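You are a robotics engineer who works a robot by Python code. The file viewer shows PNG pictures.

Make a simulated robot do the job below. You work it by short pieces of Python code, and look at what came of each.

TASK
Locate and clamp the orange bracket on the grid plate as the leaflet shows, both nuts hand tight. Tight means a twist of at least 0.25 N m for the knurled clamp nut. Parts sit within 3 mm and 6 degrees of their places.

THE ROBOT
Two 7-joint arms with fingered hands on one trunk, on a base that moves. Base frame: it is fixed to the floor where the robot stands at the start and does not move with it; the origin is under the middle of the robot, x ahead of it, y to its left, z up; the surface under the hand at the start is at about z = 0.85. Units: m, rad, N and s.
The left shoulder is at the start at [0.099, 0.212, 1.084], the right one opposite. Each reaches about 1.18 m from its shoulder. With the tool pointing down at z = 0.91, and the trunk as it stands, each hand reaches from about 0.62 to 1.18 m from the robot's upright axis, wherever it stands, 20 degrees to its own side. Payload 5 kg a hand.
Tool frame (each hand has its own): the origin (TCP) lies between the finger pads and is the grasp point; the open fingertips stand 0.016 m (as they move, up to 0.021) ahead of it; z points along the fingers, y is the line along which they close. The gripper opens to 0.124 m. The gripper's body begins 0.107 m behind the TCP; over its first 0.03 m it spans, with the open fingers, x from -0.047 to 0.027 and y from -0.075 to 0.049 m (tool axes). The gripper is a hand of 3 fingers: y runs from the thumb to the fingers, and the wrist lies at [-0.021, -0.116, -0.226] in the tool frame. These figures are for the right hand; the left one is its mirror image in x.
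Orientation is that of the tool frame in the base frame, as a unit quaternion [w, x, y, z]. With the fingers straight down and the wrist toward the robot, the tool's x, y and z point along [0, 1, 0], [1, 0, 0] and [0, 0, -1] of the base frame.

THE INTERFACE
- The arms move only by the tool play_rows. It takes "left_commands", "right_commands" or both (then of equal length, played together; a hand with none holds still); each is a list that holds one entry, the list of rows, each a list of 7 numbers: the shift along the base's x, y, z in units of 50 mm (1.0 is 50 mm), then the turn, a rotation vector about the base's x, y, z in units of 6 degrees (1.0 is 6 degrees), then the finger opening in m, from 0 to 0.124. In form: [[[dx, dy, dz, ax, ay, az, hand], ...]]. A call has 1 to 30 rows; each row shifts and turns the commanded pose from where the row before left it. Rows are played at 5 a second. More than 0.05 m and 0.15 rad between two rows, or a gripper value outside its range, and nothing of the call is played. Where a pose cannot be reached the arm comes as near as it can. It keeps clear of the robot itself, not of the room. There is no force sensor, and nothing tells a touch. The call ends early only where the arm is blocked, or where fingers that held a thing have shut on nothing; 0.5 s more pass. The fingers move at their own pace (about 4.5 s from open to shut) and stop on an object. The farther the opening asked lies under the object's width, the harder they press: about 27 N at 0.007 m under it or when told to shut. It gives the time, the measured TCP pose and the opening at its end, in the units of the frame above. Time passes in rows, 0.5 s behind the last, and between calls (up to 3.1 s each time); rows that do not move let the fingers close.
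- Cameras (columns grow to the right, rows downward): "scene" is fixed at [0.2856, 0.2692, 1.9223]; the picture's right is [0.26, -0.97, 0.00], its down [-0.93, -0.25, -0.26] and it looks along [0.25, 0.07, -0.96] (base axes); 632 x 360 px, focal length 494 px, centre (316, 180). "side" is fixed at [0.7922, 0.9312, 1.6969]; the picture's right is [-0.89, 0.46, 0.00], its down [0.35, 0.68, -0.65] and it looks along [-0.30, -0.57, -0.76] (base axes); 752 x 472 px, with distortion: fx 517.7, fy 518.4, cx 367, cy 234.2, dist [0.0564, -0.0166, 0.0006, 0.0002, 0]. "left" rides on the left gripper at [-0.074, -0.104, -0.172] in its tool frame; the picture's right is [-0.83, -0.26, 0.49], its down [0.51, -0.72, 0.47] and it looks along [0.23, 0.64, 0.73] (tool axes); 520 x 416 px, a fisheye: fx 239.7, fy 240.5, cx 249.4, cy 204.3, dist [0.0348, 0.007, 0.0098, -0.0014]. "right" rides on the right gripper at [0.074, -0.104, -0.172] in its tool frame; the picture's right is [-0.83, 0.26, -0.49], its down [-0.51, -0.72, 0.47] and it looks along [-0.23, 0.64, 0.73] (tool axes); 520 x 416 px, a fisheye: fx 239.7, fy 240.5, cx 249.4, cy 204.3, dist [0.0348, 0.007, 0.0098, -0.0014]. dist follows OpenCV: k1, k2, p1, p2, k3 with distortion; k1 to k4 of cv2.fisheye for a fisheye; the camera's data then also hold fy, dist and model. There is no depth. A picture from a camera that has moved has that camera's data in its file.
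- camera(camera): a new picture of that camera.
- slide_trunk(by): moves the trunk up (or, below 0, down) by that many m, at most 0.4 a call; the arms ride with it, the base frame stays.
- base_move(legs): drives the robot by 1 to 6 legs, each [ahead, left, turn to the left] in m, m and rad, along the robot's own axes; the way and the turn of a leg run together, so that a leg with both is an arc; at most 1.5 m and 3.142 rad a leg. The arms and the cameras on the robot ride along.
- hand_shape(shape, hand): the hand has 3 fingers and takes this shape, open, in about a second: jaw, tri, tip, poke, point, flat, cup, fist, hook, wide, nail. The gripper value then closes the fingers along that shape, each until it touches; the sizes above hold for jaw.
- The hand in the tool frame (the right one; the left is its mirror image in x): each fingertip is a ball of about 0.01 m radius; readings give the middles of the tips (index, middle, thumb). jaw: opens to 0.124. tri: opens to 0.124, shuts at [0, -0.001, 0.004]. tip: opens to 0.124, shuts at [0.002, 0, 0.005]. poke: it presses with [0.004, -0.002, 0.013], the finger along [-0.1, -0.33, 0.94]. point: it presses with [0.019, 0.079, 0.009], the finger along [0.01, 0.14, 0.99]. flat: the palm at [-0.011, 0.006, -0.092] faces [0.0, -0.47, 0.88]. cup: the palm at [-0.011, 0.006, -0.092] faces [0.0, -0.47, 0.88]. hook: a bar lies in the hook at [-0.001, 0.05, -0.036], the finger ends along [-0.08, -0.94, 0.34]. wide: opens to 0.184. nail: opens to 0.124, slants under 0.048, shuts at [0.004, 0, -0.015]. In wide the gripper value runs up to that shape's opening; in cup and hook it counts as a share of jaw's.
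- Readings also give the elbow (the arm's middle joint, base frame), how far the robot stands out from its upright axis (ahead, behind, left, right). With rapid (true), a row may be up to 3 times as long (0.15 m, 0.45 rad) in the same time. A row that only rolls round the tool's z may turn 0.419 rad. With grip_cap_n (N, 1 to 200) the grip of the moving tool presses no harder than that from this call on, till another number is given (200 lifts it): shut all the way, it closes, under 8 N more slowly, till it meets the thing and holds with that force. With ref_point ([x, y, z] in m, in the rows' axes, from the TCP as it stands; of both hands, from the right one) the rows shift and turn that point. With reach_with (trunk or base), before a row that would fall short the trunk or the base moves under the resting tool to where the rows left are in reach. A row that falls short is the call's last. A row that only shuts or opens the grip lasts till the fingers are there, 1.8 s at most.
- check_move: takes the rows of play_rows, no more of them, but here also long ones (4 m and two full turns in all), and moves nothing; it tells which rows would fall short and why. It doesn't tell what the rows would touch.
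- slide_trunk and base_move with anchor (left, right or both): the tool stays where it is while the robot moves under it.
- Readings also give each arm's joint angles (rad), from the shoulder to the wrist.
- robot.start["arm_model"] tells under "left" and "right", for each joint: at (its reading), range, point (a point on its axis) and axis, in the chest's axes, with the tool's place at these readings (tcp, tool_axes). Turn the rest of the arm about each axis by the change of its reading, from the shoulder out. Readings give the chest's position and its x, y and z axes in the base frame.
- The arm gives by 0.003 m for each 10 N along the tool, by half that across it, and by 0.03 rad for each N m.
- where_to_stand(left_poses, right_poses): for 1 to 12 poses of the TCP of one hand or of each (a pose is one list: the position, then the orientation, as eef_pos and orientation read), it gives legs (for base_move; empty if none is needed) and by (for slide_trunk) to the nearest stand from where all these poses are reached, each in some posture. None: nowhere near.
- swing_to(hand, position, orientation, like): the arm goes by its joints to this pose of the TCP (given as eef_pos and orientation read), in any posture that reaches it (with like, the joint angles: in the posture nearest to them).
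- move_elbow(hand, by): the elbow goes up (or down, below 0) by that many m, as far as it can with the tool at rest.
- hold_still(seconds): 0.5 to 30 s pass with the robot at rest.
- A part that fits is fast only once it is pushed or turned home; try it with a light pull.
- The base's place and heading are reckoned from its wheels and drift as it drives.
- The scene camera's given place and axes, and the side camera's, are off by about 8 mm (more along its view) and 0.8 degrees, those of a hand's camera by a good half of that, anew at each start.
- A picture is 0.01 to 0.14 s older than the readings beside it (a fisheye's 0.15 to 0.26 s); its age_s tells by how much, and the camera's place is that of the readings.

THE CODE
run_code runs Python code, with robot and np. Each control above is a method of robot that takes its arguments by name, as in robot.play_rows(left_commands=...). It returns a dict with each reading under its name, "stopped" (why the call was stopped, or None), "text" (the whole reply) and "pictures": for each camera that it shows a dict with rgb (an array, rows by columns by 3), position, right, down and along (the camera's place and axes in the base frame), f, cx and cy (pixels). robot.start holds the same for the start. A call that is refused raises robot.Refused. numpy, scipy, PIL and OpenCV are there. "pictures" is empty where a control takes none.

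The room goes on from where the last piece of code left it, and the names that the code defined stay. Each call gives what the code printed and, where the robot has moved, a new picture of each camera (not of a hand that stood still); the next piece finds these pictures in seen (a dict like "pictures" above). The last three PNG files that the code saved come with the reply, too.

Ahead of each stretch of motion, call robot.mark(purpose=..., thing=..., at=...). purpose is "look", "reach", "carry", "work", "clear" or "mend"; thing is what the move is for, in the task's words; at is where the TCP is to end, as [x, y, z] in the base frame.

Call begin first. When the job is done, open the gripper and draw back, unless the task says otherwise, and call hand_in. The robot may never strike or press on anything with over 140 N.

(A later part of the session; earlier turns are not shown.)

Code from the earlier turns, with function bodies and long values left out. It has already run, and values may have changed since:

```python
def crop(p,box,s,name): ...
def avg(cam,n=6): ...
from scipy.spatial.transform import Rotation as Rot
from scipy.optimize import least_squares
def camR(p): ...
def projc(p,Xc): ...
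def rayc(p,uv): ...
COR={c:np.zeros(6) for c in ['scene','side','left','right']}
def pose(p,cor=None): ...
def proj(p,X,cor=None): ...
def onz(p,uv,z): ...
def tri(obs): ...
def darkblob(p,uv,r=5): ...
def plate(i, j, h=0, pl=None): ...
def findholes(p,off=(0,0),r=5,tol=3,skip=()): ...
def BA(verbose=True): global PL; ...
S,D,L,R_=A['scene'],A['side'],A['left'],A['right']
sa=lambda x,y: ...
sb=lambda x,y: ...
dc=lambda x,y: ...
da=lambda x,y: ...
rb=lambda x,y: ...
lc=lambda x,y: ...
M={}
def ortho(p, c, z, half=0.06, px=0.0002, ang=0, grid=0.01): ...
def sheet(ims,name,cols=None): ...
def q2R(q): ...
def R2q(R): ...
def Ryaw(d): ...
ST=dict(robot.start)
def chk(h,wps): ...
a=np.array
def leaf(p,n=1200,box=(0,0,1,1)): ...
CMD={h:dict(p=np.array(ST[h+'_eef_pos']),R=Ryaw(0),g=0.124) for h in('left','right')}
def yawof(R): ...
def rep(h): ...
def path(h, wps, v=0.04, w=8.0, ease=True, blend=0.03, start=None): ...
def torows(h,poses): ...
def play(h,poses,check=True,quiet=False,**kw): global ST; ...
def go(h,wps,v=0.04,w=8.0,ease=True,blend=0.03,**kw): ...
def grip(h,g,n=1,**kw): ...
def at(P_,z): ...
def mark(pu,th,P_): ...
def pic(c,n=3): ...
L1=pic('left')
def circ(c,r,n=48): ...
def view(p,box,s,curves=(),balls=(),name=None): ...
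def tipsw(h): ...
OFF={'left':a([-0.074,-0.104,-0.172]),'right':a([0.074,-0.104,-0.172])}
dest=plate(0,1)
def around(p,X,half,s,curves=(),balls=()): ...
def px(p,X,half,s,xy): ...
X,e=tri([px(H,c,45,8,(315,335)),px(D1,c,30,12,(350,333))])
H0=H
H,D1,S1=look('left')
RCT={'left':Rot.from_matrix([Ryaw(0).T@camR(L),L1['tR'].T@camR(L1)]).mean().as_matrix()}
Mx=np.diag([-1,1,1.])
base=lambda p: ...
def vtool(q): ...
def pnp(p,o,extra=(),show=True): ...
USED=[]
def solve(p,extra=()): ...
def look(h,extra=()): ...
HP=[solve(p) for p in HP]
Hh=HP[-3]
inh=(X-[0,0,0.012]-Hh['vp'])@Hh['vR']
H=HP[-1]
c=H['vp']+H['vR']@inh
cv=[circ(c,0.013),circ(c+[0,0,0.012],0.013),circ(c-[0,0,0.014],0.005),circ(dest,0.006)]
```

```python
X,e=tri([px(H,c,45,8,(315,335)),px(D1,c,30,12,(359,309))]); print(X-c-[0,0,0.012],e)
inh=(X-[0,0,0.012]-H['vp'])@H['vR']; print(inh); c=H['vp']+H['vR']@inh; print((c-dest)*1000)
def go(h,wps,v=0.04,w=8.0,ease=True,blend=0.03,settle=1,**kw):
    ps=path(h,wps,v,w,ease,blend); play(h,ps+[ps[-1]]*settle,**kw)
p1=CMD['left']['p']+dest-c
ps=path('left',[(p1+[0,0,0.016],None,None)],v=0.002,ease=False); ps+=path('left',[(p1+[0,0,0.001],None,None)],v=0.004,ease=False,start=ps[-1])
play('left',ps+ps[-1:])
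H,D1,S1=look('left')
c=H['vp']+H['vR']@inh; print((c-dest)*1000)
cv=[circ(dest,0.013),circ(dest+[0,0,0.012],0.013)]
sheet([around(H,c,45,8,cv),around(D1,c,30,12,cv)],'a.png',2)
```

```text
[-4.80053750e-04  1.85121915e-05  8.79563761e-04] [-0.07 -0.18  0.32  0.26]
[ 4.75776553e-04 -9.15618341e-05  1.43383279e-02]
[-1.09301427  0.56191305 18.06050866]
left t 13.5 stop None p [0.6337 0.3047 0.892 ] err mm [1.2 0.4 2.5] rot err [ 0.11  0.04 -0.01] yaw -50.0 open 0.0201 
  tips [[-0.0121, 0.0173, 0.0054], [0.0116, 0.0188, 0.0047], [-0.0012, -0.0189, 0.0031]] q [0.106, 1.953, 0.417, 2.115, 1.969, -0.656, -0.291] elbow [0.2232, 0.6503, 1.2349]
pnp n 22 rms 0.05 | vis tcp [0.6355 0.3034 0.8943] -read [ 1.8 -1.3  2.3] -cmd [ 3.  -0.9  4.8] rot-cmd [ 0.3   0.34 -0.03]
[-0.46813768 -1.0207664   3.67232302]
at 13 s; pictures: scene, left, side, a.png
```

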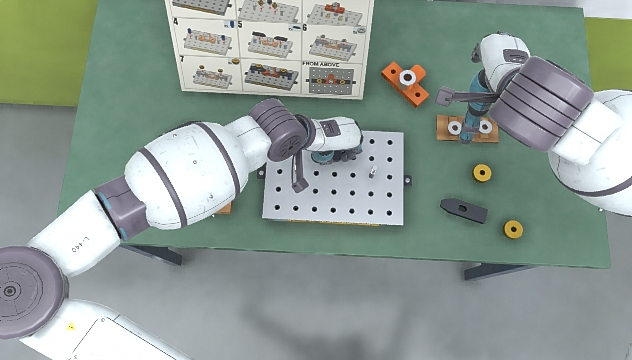

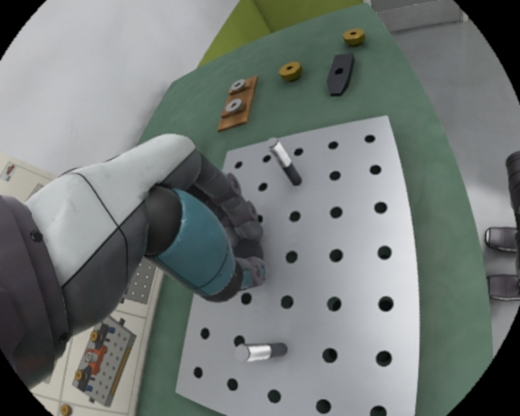

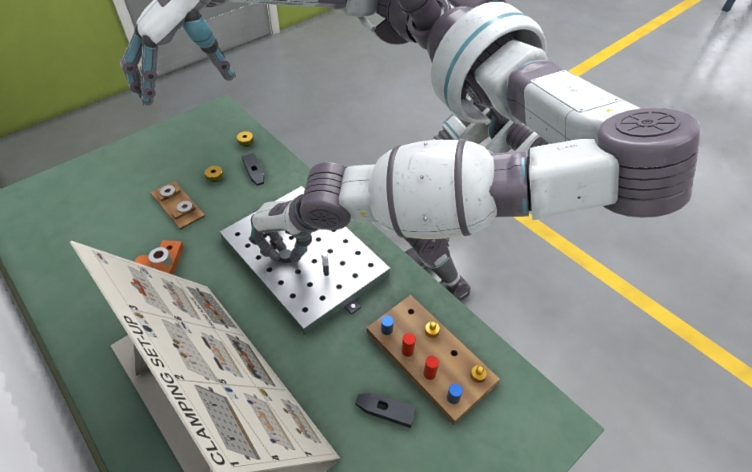

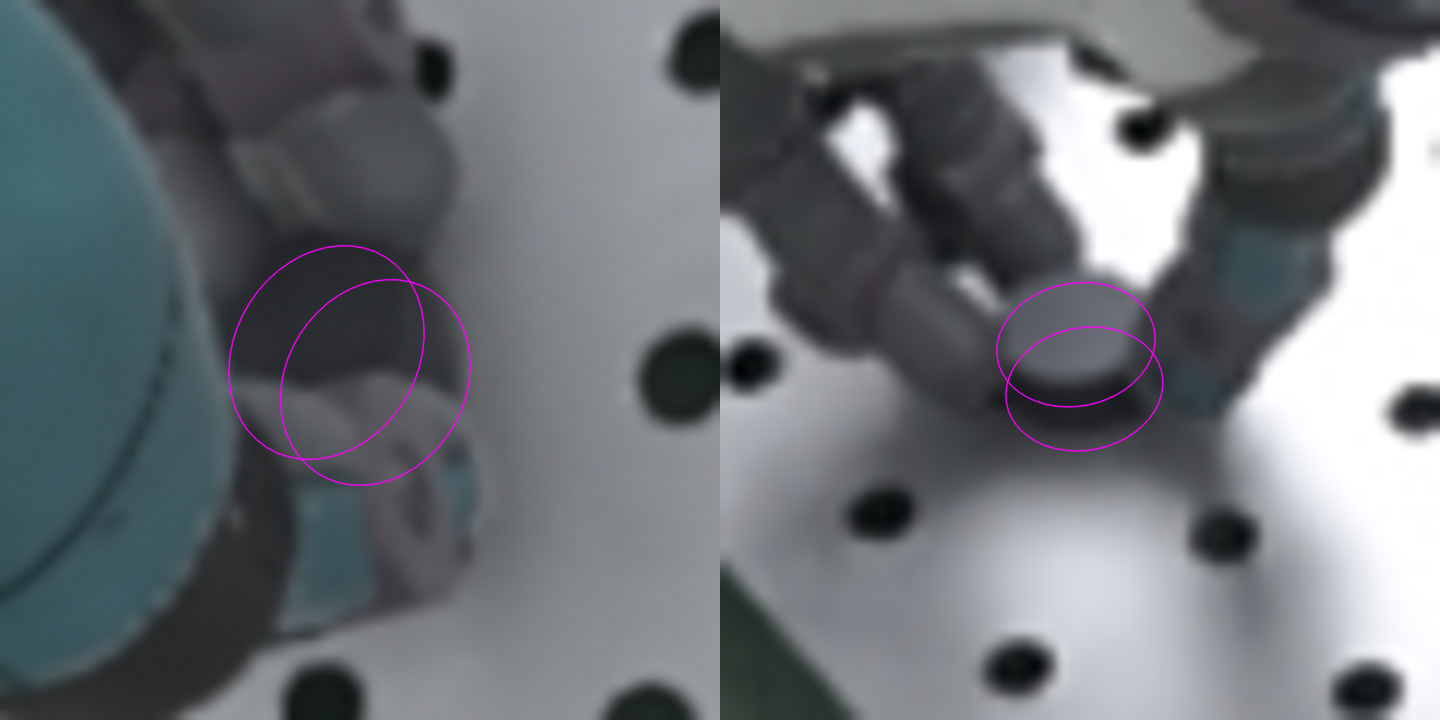

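```python
go('left',[(CMD['left']['p']+[0.0003,0.0006,-0.002],None,None)],v=0.002,ease=False)
H,D1,S1=look('left'); c=H['vp']+H['vR']@inh; print((c-dest)*1000)
i1=[around(H,c,45,8,cv),around(D1,c,30,12,cv)]
mark('clear','rest button',CMD['left']['p']+[0,0,0.09])
grip('left',0.042)
H,D1,S1=look('left')
sheet(i1+[around(H,c,45,8,cv),around(D1,c,30,12,cv)],'a.png',2)
```

```text
left t 14.1 stop None p [0.632  0.3045 0.8917] err mm [-0.8 -0.4  4.2] rot err [-0.11 -0.04 -0.12] yaw -50.1 open 0.0198 
  tips [[-0.0121, 0.0173, 0.0054], [0.0116, 0.0188, 0.0047], [-0.0012, -0.0189, 0.0031]] q [0.105, 1.95, 0.417, 2.115, 1.967, -0.654, -0.293] elbow [0.2258, 0.6516, 1.232]
pnp n 22 rms 0.06 | vis tcp [0.636  0.304  0.8916] -read [ 4.  -0.5 -0.1] -cmd [ 3.2 -0.9  4.1] rot-cmd [ 0.26  0.34 -0.04]
[ 0.06783176 -0.41971071  0.99718685]
left t 15.8 stop None p [0.6315 0.3045 0.892 ] err mm [-1.3 -0.4  4.5] rot err [ 0.    0.   -0.12] yaw -50.1 open 0.0462 
  tips [[-0.0116, 0.034, 0.0054], [0.0119, 0.0313, 0.0045], [-0.0003, -0.0356, 0.0033]] q [0.105, 1.951, 0.417, 2.114, 1.969, -0.656, -0.293] elbow [0.224, 0.6513, 1.2322]
pnp n 21 rms 0.07 | vis tcp [0.6361 0.3036 0.8909] -read [ 4.6 -0.9 -1.1] -cmd [ 3.3 -1.3  3.4] rot-cmd [ 0.25  0.39 -0.05]
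at 16 s; pictures: scene, left, side, a.png
```

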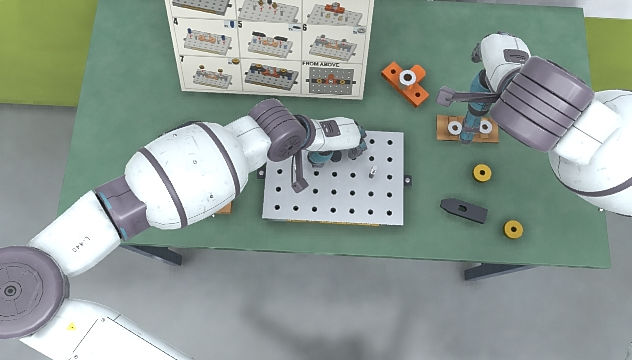

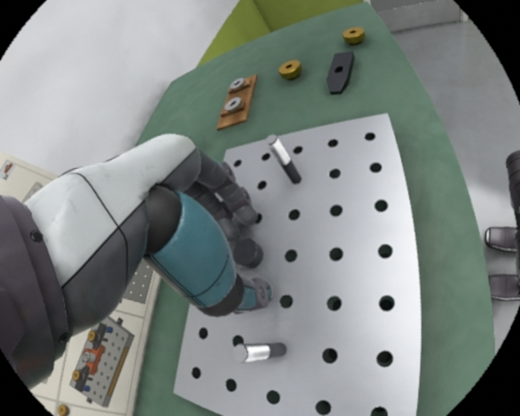

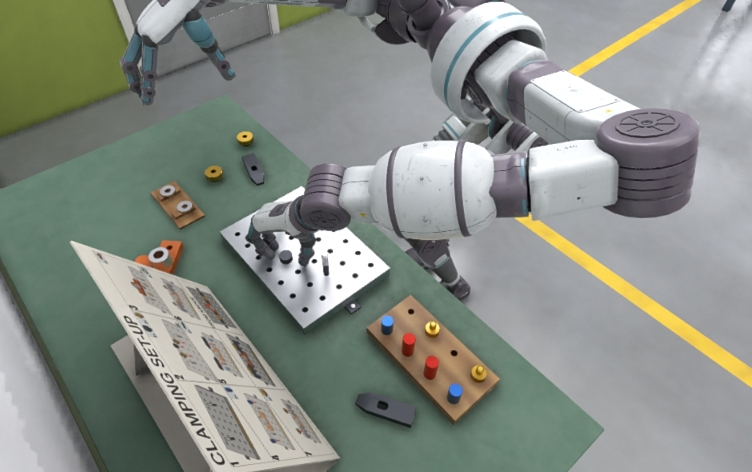

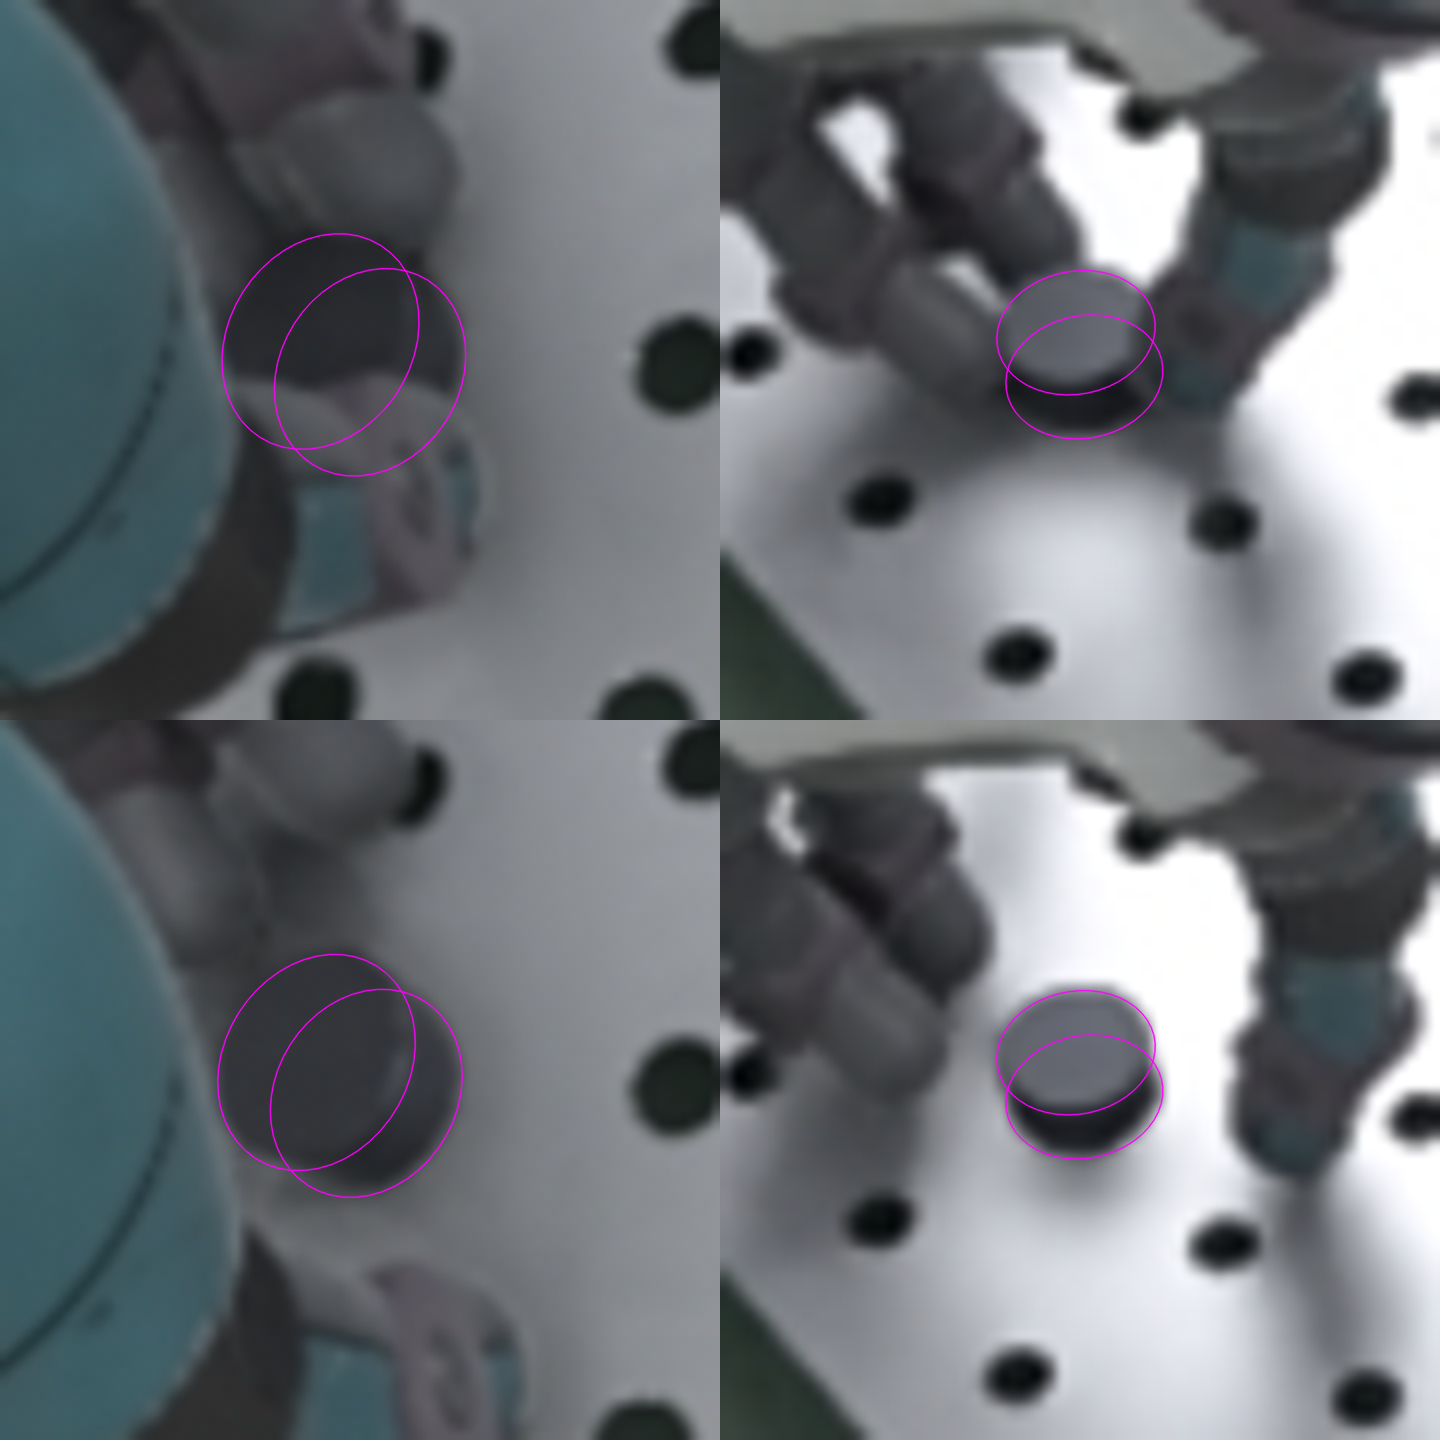

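```python
USED.append((0,1))
E=a([0.0025,-0.0024,0.001])
obj=at(M['pinR collar'],0.8853)
p0=CMD['left']['p']; tg=obj-E
mark('reach','locating pin',tg)
go('left',[(at(p0,0.975),None,0.042),(at(tg,0.975),-65,None),(tg+[0,0,0.018],None,None)])
H,D1,S1=look('left',[])
c=M['pinR collar']; cv=[circ(c,0.013),circ(c-[0,0,0.012],0.013),circ(M['rackhole'],0.006)]
sheet([around(H,c,90,4,cv),around(D1,c,45,8,cv)],'a.png',2)
```

```text
t: 16.7
left_eef_pos: [0.6321, 0.3049, 0.94]
left_orientation: [0.001, 0.94, 0.341, 0.0]
left_opening: 0.041
left_shape: tri
left_fingertips: [[-0.0119, 0.0304, 0.0038], [0.0121, 0.03, 0.0054], [0.0002, -0.031, 0.0025]]
left_joint angles: [0.173, 1.944, 0.452, 2.103, 2.023, -0.744, -0.293]
left_elbow: [0.2095, 0.6526, 1.2374]
right_eef_pos: [0.6966, 0.1005, 1.1768]
right_orientation: [-0.001, 0.707, 0.707, 0.001]
right_opening: 0.1238
right_shape: jaw
right_fingertips: [[0.0093, 0.0716, 0.0046], [-0.0155, 0.0719, 0.0042], [0.0008, -0.0722, 0.0018]]
right_joint angles: [2.349, 0.244, -1.035, 1.745, 1.117, -2.009, 1.265]
right_elbow: [0.5653, -0.2965, 1.1714]
left joints allow a turn about the tool's z of: [2.967, -2.967]
trunk travel left (down, up): [-0.274, 0.29]
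robot x, y, heading: [0.0002, -0.0031, 0.002]
stands out: [0.792, 0.298, 0.745, 0.379]
chest position: [0.0819, -0.0009, 1.0965]
chest axes: [[0.8071, 0.0001, -0.5904], [0.0, 1.0, 0.0002], [0.5904, -0.0002, 0.8071]]
stopped in row 3 (left hand): the held thing left the tool; the commanded pose is now the measured one
left t 16.7 stop stopped in row 3 (left hand): the held thing left the tool; the commanded pose is now the measured one p [0.6321 0.3049 0.94  ] err mm [ 171.1 -273.6   37.7] rot err [-0.11 -0.02 14.88] yaw -50.1 open 0.041 
  tips [[-0.0119, 0.0304, 0.0038], [0.0121, 0.03, 0.0054], [0.0002, -0.031, 0.0025]] q [0.173, 1.944, 0.452, 2.103, 2.023, -0.744, -0.293] elbow [0.2095, 0.6526, 1.2374]
Traceback (most recent call last):
  File "code21", line 7, in <module>
    go('left',[(at(p0,0.975),None,0.042),(at(tg,0.975),-65,None),(tg+[0,0,0.018],None,None)])
    ~~^^^^^^^^^^^^^^^^^^^^^^^^^^^^^^^^^^^^^^^^^^^^^^^^^^^^^^^^^^^^^^^^^^^^^^^^^^^^^^^^^^^^^^^
  File "code19", line 5, in go
    ps=path(h,wps,v,w,ease,blend); play(h,ps+[ps[-1]]*settle,**kw)
                                   ~~~~^^^^^^^^^^^^^^^^^^^^^^^^^^^
  File "code10", line 45, in play
    if r['stopped']: print(r['text']); rep(h); raise RuntimeError('stopped')
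                                               ^^^^^^^^^^^^^^^^^^^^^^^^^^^^^
RuntimeError: stopped
at 17 s; pictures: scene, left, side
```

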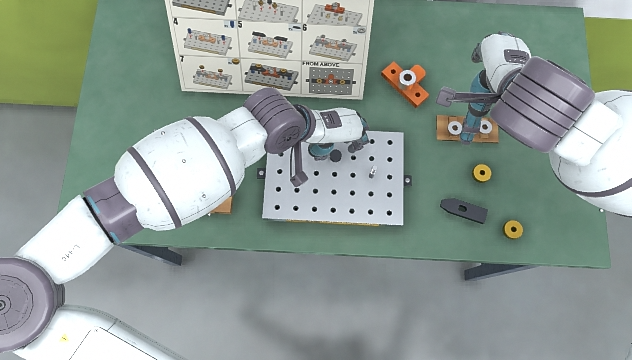

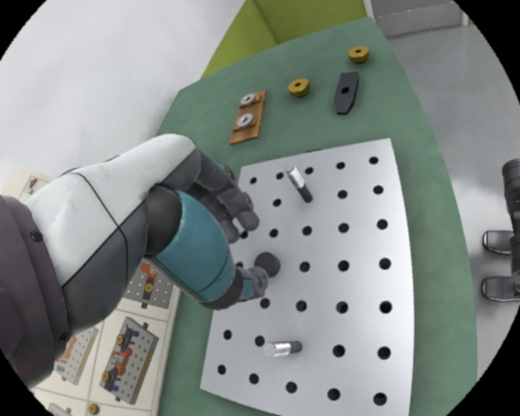

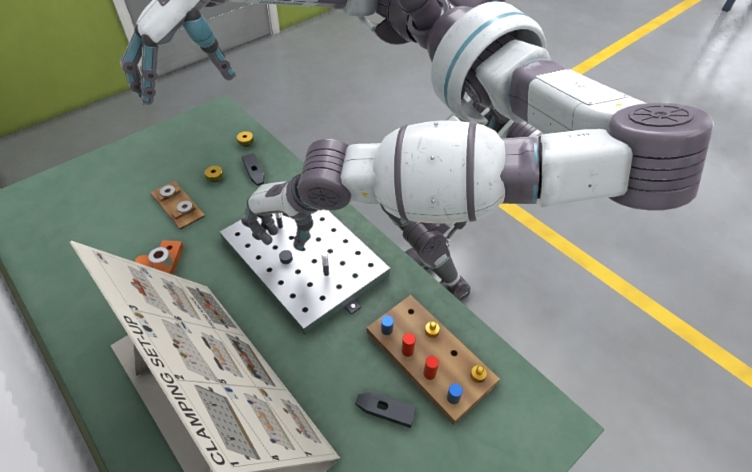

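```python
def resync(h): CMD[h]['p']=a(ST[h+'_eef_pos']); CMD[h]['R']=q2R(ST[h+'_orientation'])
resync('left')
p0=CMD['left']['p']
go('left',[(at(p0,0.975),-50,0.042),(at(tg,0.975),-65,None),(tg+[0,0,0.018],None,None)])
H,D1,S1=look('left',[])
c=M['pinR collar']; cv=[circ(c,0.013),circ(c-[0,0,0.012],0.013),circ(M['rackhole'],0.006)]
sheet([around(H,c,90,4,cv),around(D1,c,45,8,cv)],'a.png',2)
```

```text
left t 19.8 stop None p [0.4629 0.5769 0.9011] err mm [ 1.9 -1.6 -1.2] rot err [ 0.14 -0.09  0.18] yaw -64.8 open 0.0421 
  tips [[-0.0119, 0.0304, 0.0038], [0.0121, 0.03, 0.0054], [-0.0004, -0.0331, 0.0033]] q [0.253, 1.112, 0.881, 1.929, 1.869, -1.778, -0.911] elbow [0.05, 0.6528, 0.9002]
pnp n 16 rms 0.06 | vis tcp [0.4627 0.5759 0.9016] -read [-0.2 -1.   0.5] -cmd [ 1.7 -2.6 -0.7] rot-cmd [0.48 0.24 0.24]
at 20 s; pictures: scene, left, side, a.png
```

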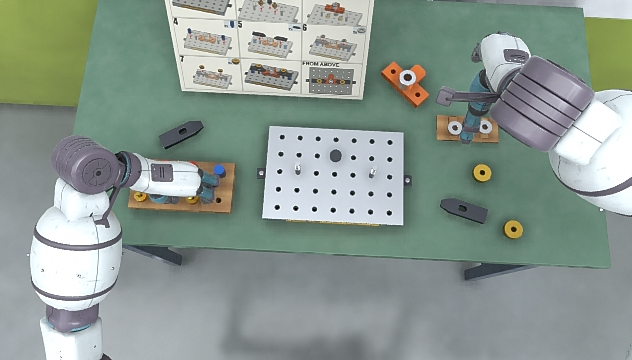

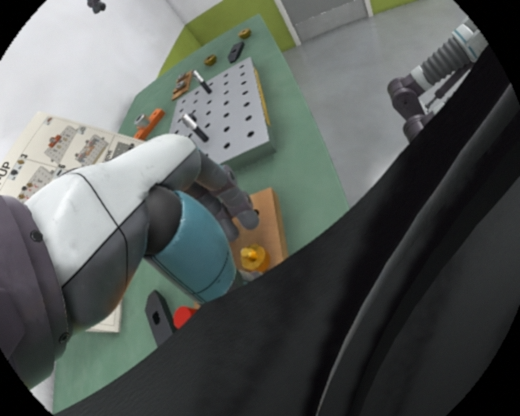

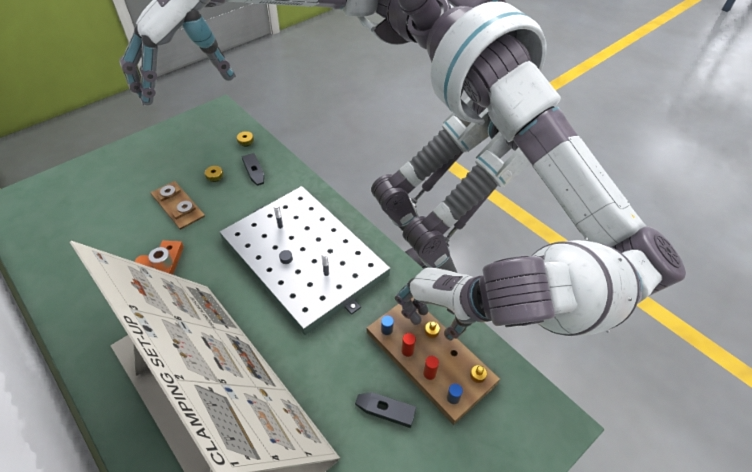

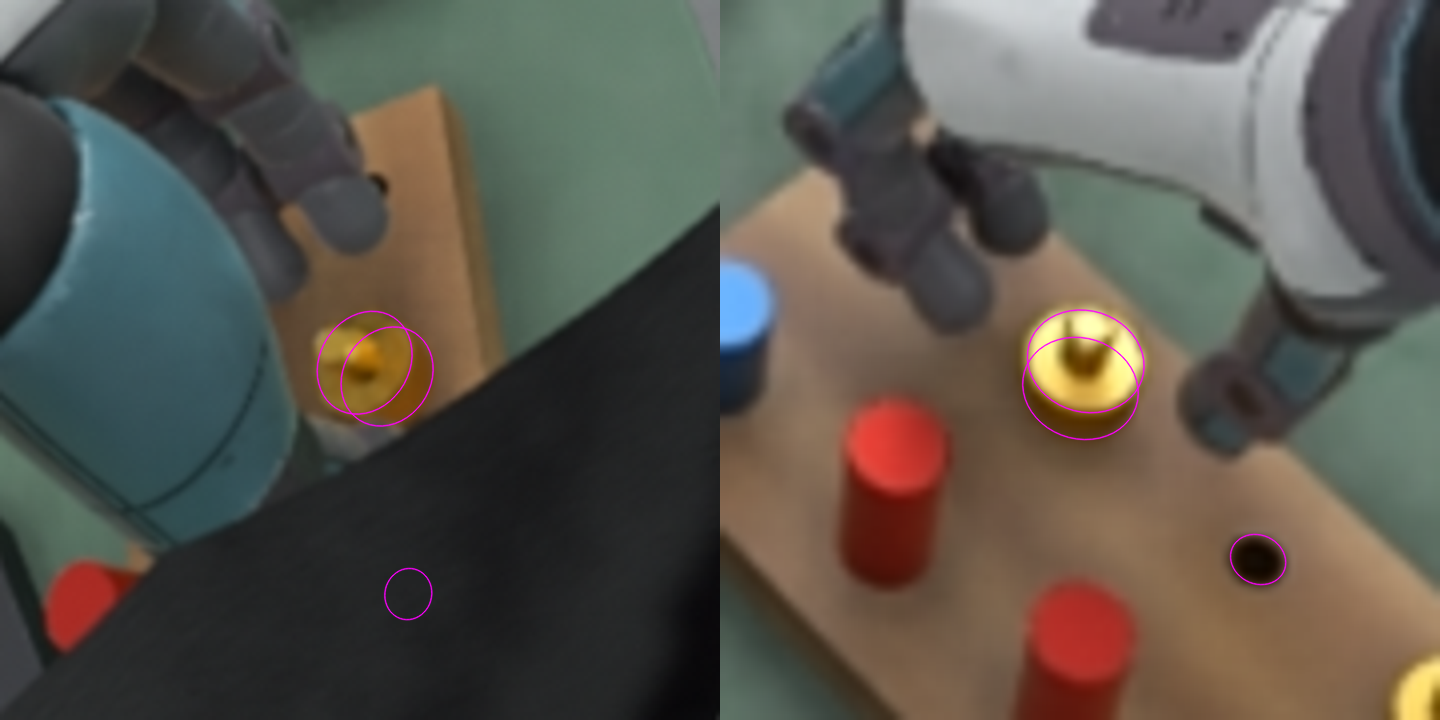

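```python
want=at(M['pinR collar'],0.8858)-Ryaw(-65)@a([0.0003,0.0003,0])
go('left',[(CMD['left']['p']+want-H['vp'],None,0.036)],v=0.008,settle=0)
grip('left',0.0,grip_cap_n=12)
H,D1,S1=look('left',[])
inh=(at(M['pinR collar'],0.8717)-H['vp'])@H['vR']; print(inh)
sheet([around(H,c,45,8,cv),around(D1,c,30,12,cv)],'a.png',2)
```

```text
left t 20.8 stop None p [0.4609 0.5784 0.8862] err mm [-0.5 -0.5 -0.3] rot err [ 0.14 -0.09  0.18] yaw -64.8 open 0.0364 
  tips [[-0.0122, 0.0275, 0.0052], [0.012, 0.0271, 0.0055], [-0.0004, -0.0272, 0.0022]] q [0.246, 1.093, 0.869, 1.927, 1.85, -1.77, -0.93] elbow [0.0484, 0.6486, 0.8964]
left t 22.7 stop None p [0.4606 0.5781 0.8863] err mm [-0.8 -0.8 -0.2] rot err [ 0.14 -0.09  0.18] yaw -64.8 open 0.0181 
  tips [[-0.0125, 0.016, 0.0055], [0.0114, 0.0194, 0.005], [-0.0002, -0.019, 0.003]] q [0.246, 1.093, 0.869, 1.929, 1.852, -1.77, -0.93] elbow [0.0484, 0.6486, 0.8964]
pnp n 15 rms 0.09 | vis tcp [0.4623 0.576  0.8864] -read [ 1.7 -2.1  0.1] -cmd [ 0.9 -2.8 -0.1] rot-cmd [0.41 0.26 0.28]
[0.00109879 0.00053828 0.01467841]
at 23 s; pictures: scene, left, side, a.png
```

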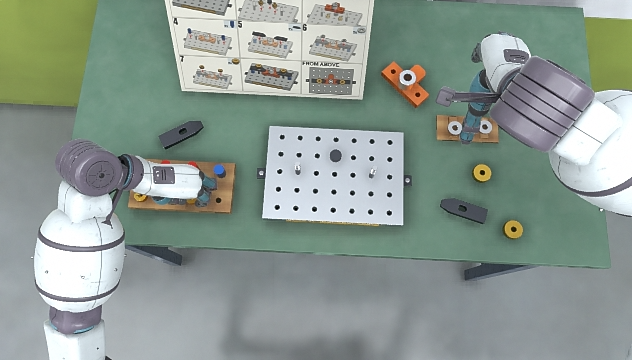

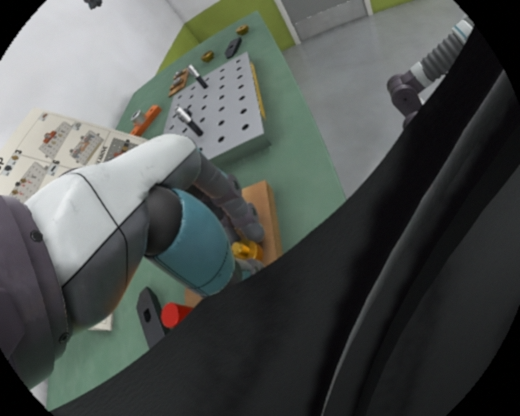

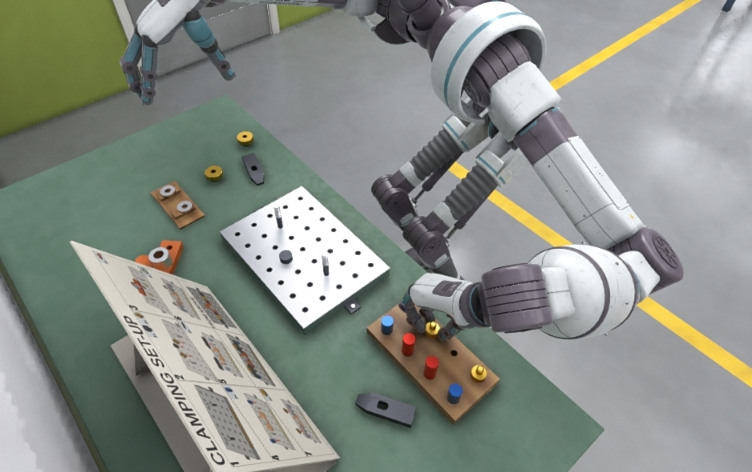

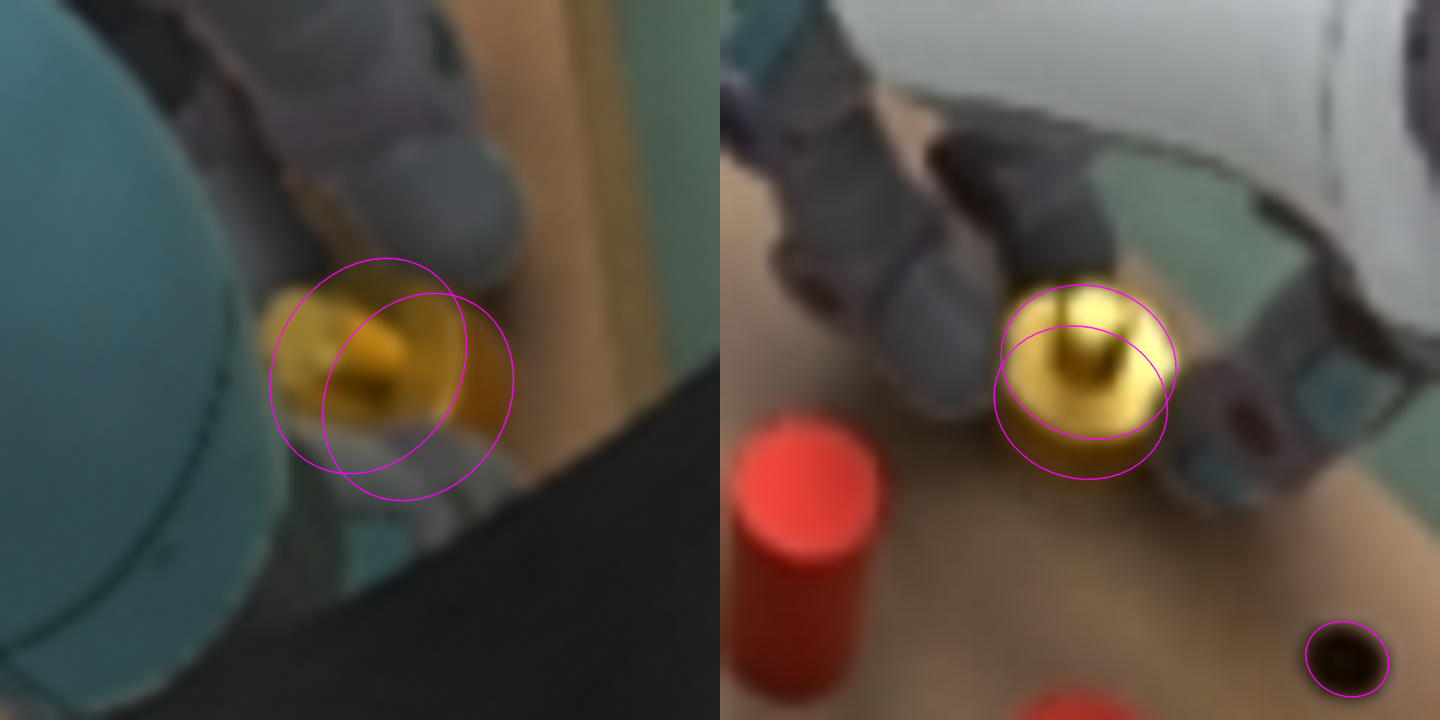

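```python
def carry(h,thing,dest,inh,yaw,E,zc=0.985,hover=0.021,lift=0.024,via=()):
    tg=dest-Ryaw(yaw)@inh-E; mark('carry',thing,tg); p0=CMD[h]['p']
    ps=path(h,[(p0+[0,0,lift],None,None)],v=0.008,ease=False)
    ps+=path(h,[(at(p0,zc),None,None)]+list(via)+[(at(tg,zc),yaw,None),(tg+[0,0,hover],None,None)],v=0.035,start=ps[-1])
    play(h,ps+ps[-1:]*2)
dest=plate(1,0); Hg=H
carry('left','locating pin',dest,inh,8,a([0.002,-0.001,0.0005]))
H,D1,S1=look('left')
c=H['vp']+H['vR']@inh; print((c-dest)*1000)
def pincv(c,dest): return [circ(c,0.013),circ(c+[0,0,0.012],0.013),circ(c+[0,0,0.026],0.004),circ(c-[0,0,0.014],0.005),circ(dest,0.006)]
cv=pincv(c,dest)
R1=pic('right'); R1=solve(R1)
sheet([around(H,c,35,8,cv),around(D1,c,23,12,cv),around(R1,c,23,12,cv),around(H,c,35,8),around(D1,c,23,12),around(R1,c,23,12)],'a.png',3)
```

```text
left t 27.3 stop None p [0.6034 0.2558 0.9119] err mm [-0.  -1.2  0.4] rot err [ 0.08  0.09 -0.13] yaw 7.9 open 0.0168 
  tips [[-0.0124, 0.0151, 0.0056], [0.0136, 0.0185, 0.0052], [-0.0002, -0.019, 0.003]] q [-0.023, 2.046, 0.682, 2.419, 1.126, -1.145, 1.497] elbow [0.2682, 0.628, 1.2585]
pnp n 19 rms 0.06 | vis tcp [0.6067 0.2575 0.9109] -read [ 3.3  1.7 -1. ] -cmd [ 3.3  0.5 -0.6] rot-cmd [-0.13  0.68 -0.11]
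[ 1.14824542  1.45261919 19.92095203]
pnp n 15 rms 0.05 | vis tcp [0.6975 0.0994 1.1755] -read [ 0.3 -1.8 -2.1] -cmd [ 0.1 -2.7 -1.6] rot-cmd [-0.07  0.16 -0.1 ]
at 27 s; pictures: scene, left, side, a.png
```

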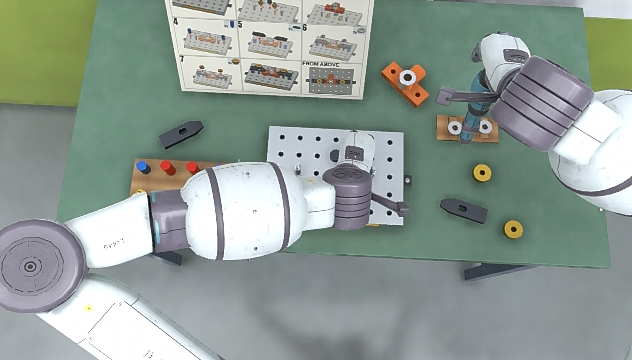

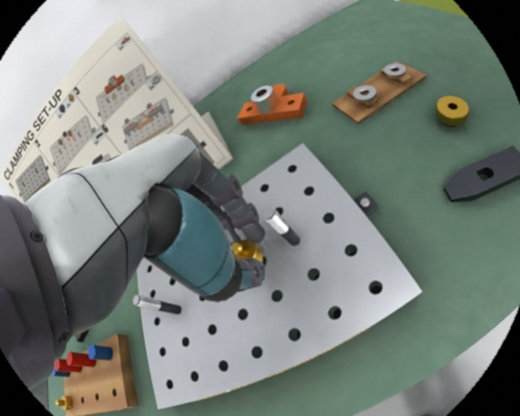

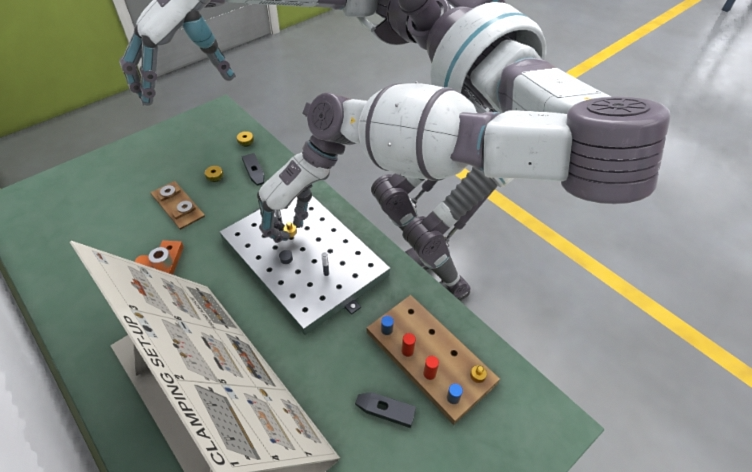

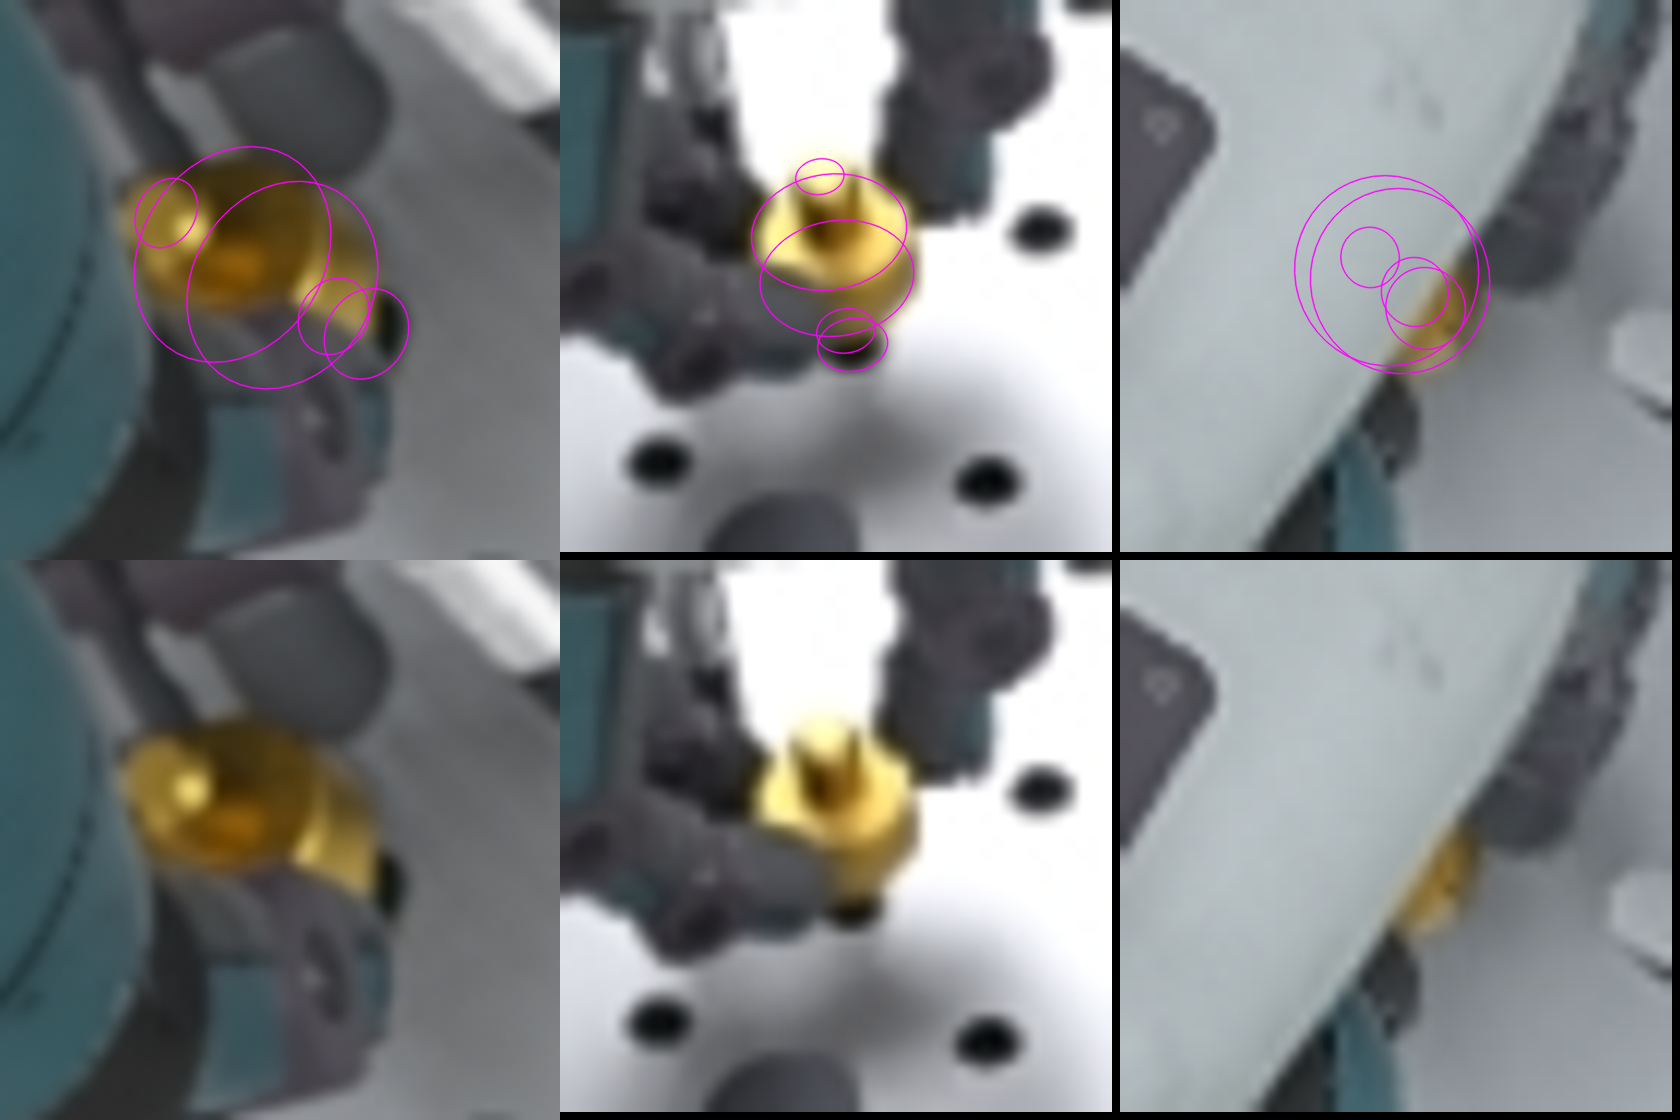

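```python
X,e=tri([px(H,c,35,8,(229,262)),px(D1,c,23,12,(276,231))]); print((X-c-[0,0,0.012])*1000,e)
inh=(X-[0,0,0.012]-H['vp'])@H['vR']; print(inh); c=H['vp']+H['vR']@inh; print((c-dest)*1000)
def insert(h,c,dest,z1=0.016,z2=0.0015,v=0.004):
    p1=CMD[h]['p']+dest-c
    ps=path(h,[(p1+[0,0,z1],None,None)],v=0.003,ease=False); ps+=path(h,[(p1+[0,0,z2],None,None)],v=v,ease=False,start=ps[-1])
    play(h,ps+ps[-1:])
insert('left',c,dest)
H,D1,S1=look('left')
c=H['vp']+H['vR']@inh; print((c-dest)*1000)
cv=pincv(dest,dest)[:3]
sheet([around(H,c,35,8,cv),around(D1,c,23,12,cv)],'a.png',2)
```

```text
[-1.05599635  0.33696287 -0.04251574] [-0.    0.01 -0.02 -0.  ]
[ 0.00157749 -0.0004609   0.01473274]
[ 0.09224907  1.78958206 19.87843629]
left t 29.0 stop None p [0.6041 0.2549 0.8911] err mm [ 0.8 -0.3 -2. ] rot err [ 0.08  0.09 -0.13] yaw 7.9 open 0.0168 
  tips [[-0.0124, 0.0151, 0.0056], [0.0136, 0.0185, 0.0052], [-0.0002, -0.019, 0.003]] q [-0.059, 2.053, 0.668, 2.426, 1.072, -1.133, 1.534] elbow [0.2757, 0.6244, 1.2524]
pnp n 18 rms 0.05 | vis tcp [0.6063 0.2561 0.8918] -read [2.2 1.2 0.7] -cmd [ 3.   0.9 -1.3] rot-cmd [-0.09  0.62 -0.13]
[-0.30662319  0.39162856  0.78350557]
at 29 s; pictures: scene, left, side, a.png
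```

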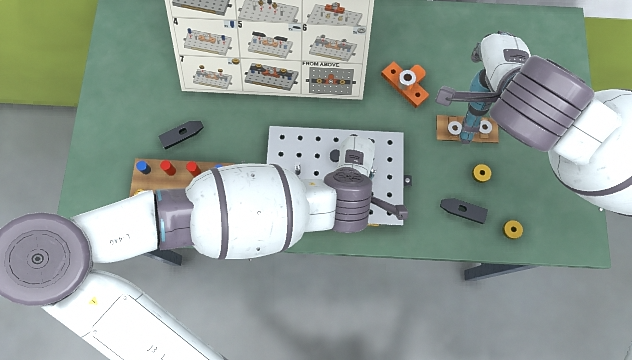

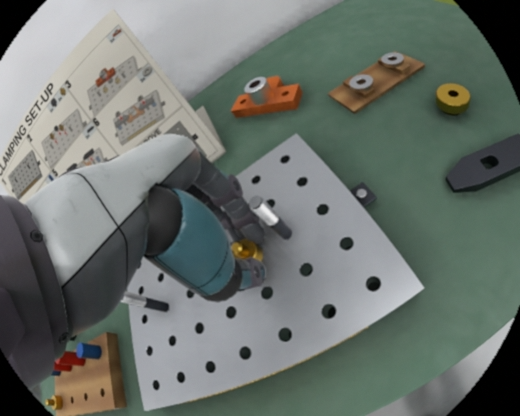

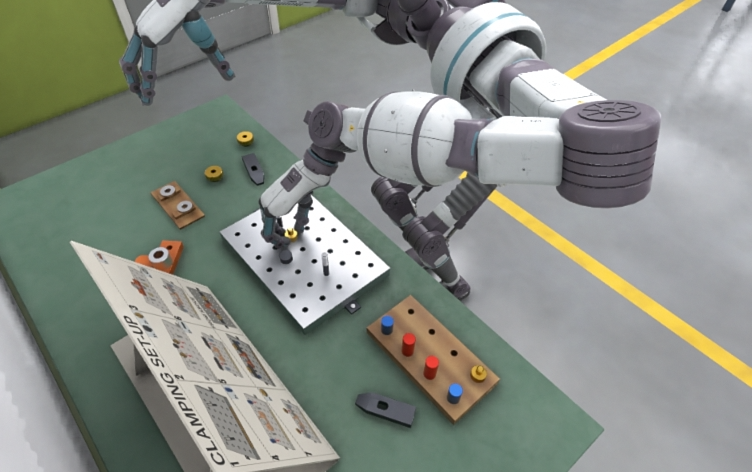

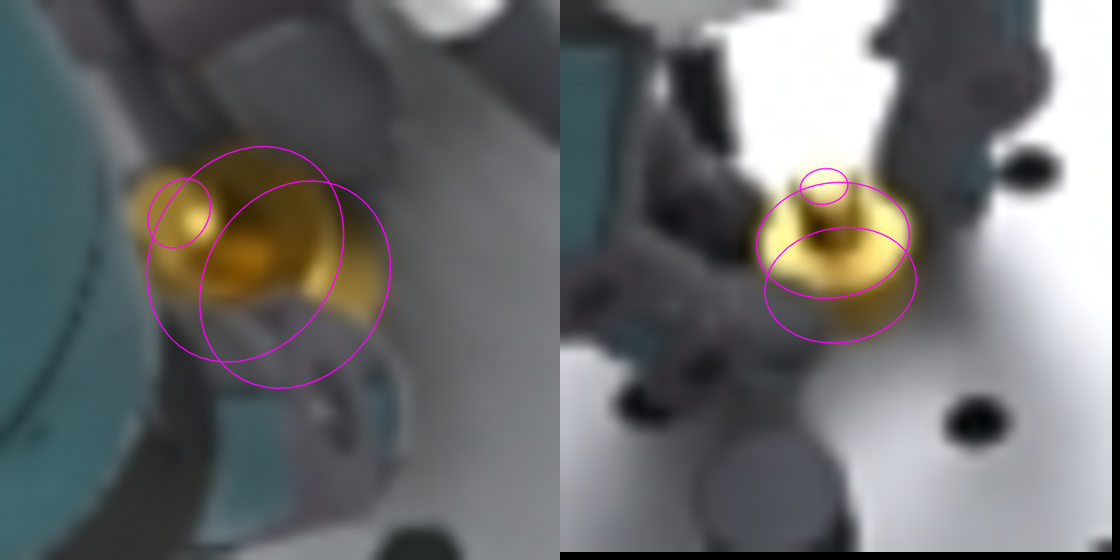

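```python
mark('clear','locating pin',CMD['left']['p']+[0,0,0.08])
grip('left',0.040)
H,D1,S1=look('left'); i1=[around(H,dest,35,8,cv),around(D1,dest,23,12,cv)]
USED.append((1,0))
E=a([0.002,0.0,0.0]); obj=at(M['pinL collar'],0.8858); tg=obj-E; p0=CMD['left']['p']
mark('reach','locating pin',tg)
go('left',[(at(p0,0.975),None,0.040),(at(tg,0.975),65,None),(tg+[0,0,0.018],None,None)],settle=2)
H,D1,S1=look('left')
c=M['pinL collar']; cv=[circ(c,0.013),circ(c-[0,0,0.012],0.013),circ(M['rackhole'],0.006)]
sheet(i1+[around(H,c,70,4,cv),around(D1,c,35,8,cv,tipsw('left'))],'a.png',2)
```

```text
left t 30.7 stop None p [0.6039 0.2548 0.8908] err mm [ 0.6 -0.4 -2.3] rot err [0.08 0.09 0.03] yaw 8.0 open 0.0424 
  tips [[-0.0115, 0.0307, 0.0042], [0.0118, 0.0293, 0.0051], [-0.0005, -0.0325, 0.004]] q [-0.059, 2.053, 0.668, 2.426, 1.07, -1.133, 1.536] elbow [0.2757, 0.6244, 1.2524]
pnp n 17 rms 0.05 | vis tcp [0.6058 0.256  0.8912] -read [1.9 1.2 0.4] -cmd [ 2.4  0.8 -1.9] rot-cmd [-0.11  0.65 -0.1 ]
left t 34.7 stop None p [0.4376 0.6821 0.9013] err mm [-0.2 -1.4 -2.5] rot err [-0.2   0.16  0.29] yaw 65.3 open 0.0412 
  tips [[-0.0116, 0.0299, 0.0055], [0.0134, 0.0306, 0.0053], [0.0, -0.0314, 0.0038]] q [-0.138, 1.089, 1.152, 2.244, 0.831, -1.827, 1.148] elbow [-0.0256, 0.6511, 0.933]
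pnp n 0 rms None | vis tcp [0.4356 0.683  0.9017] -read [-2.   0.9  0.4] -cmd [-2.2 -0.4 -2.1] rot-cmd [-0.05  0.21  0.17]
at 35 s; pictures: scene, left, side, a.png
```

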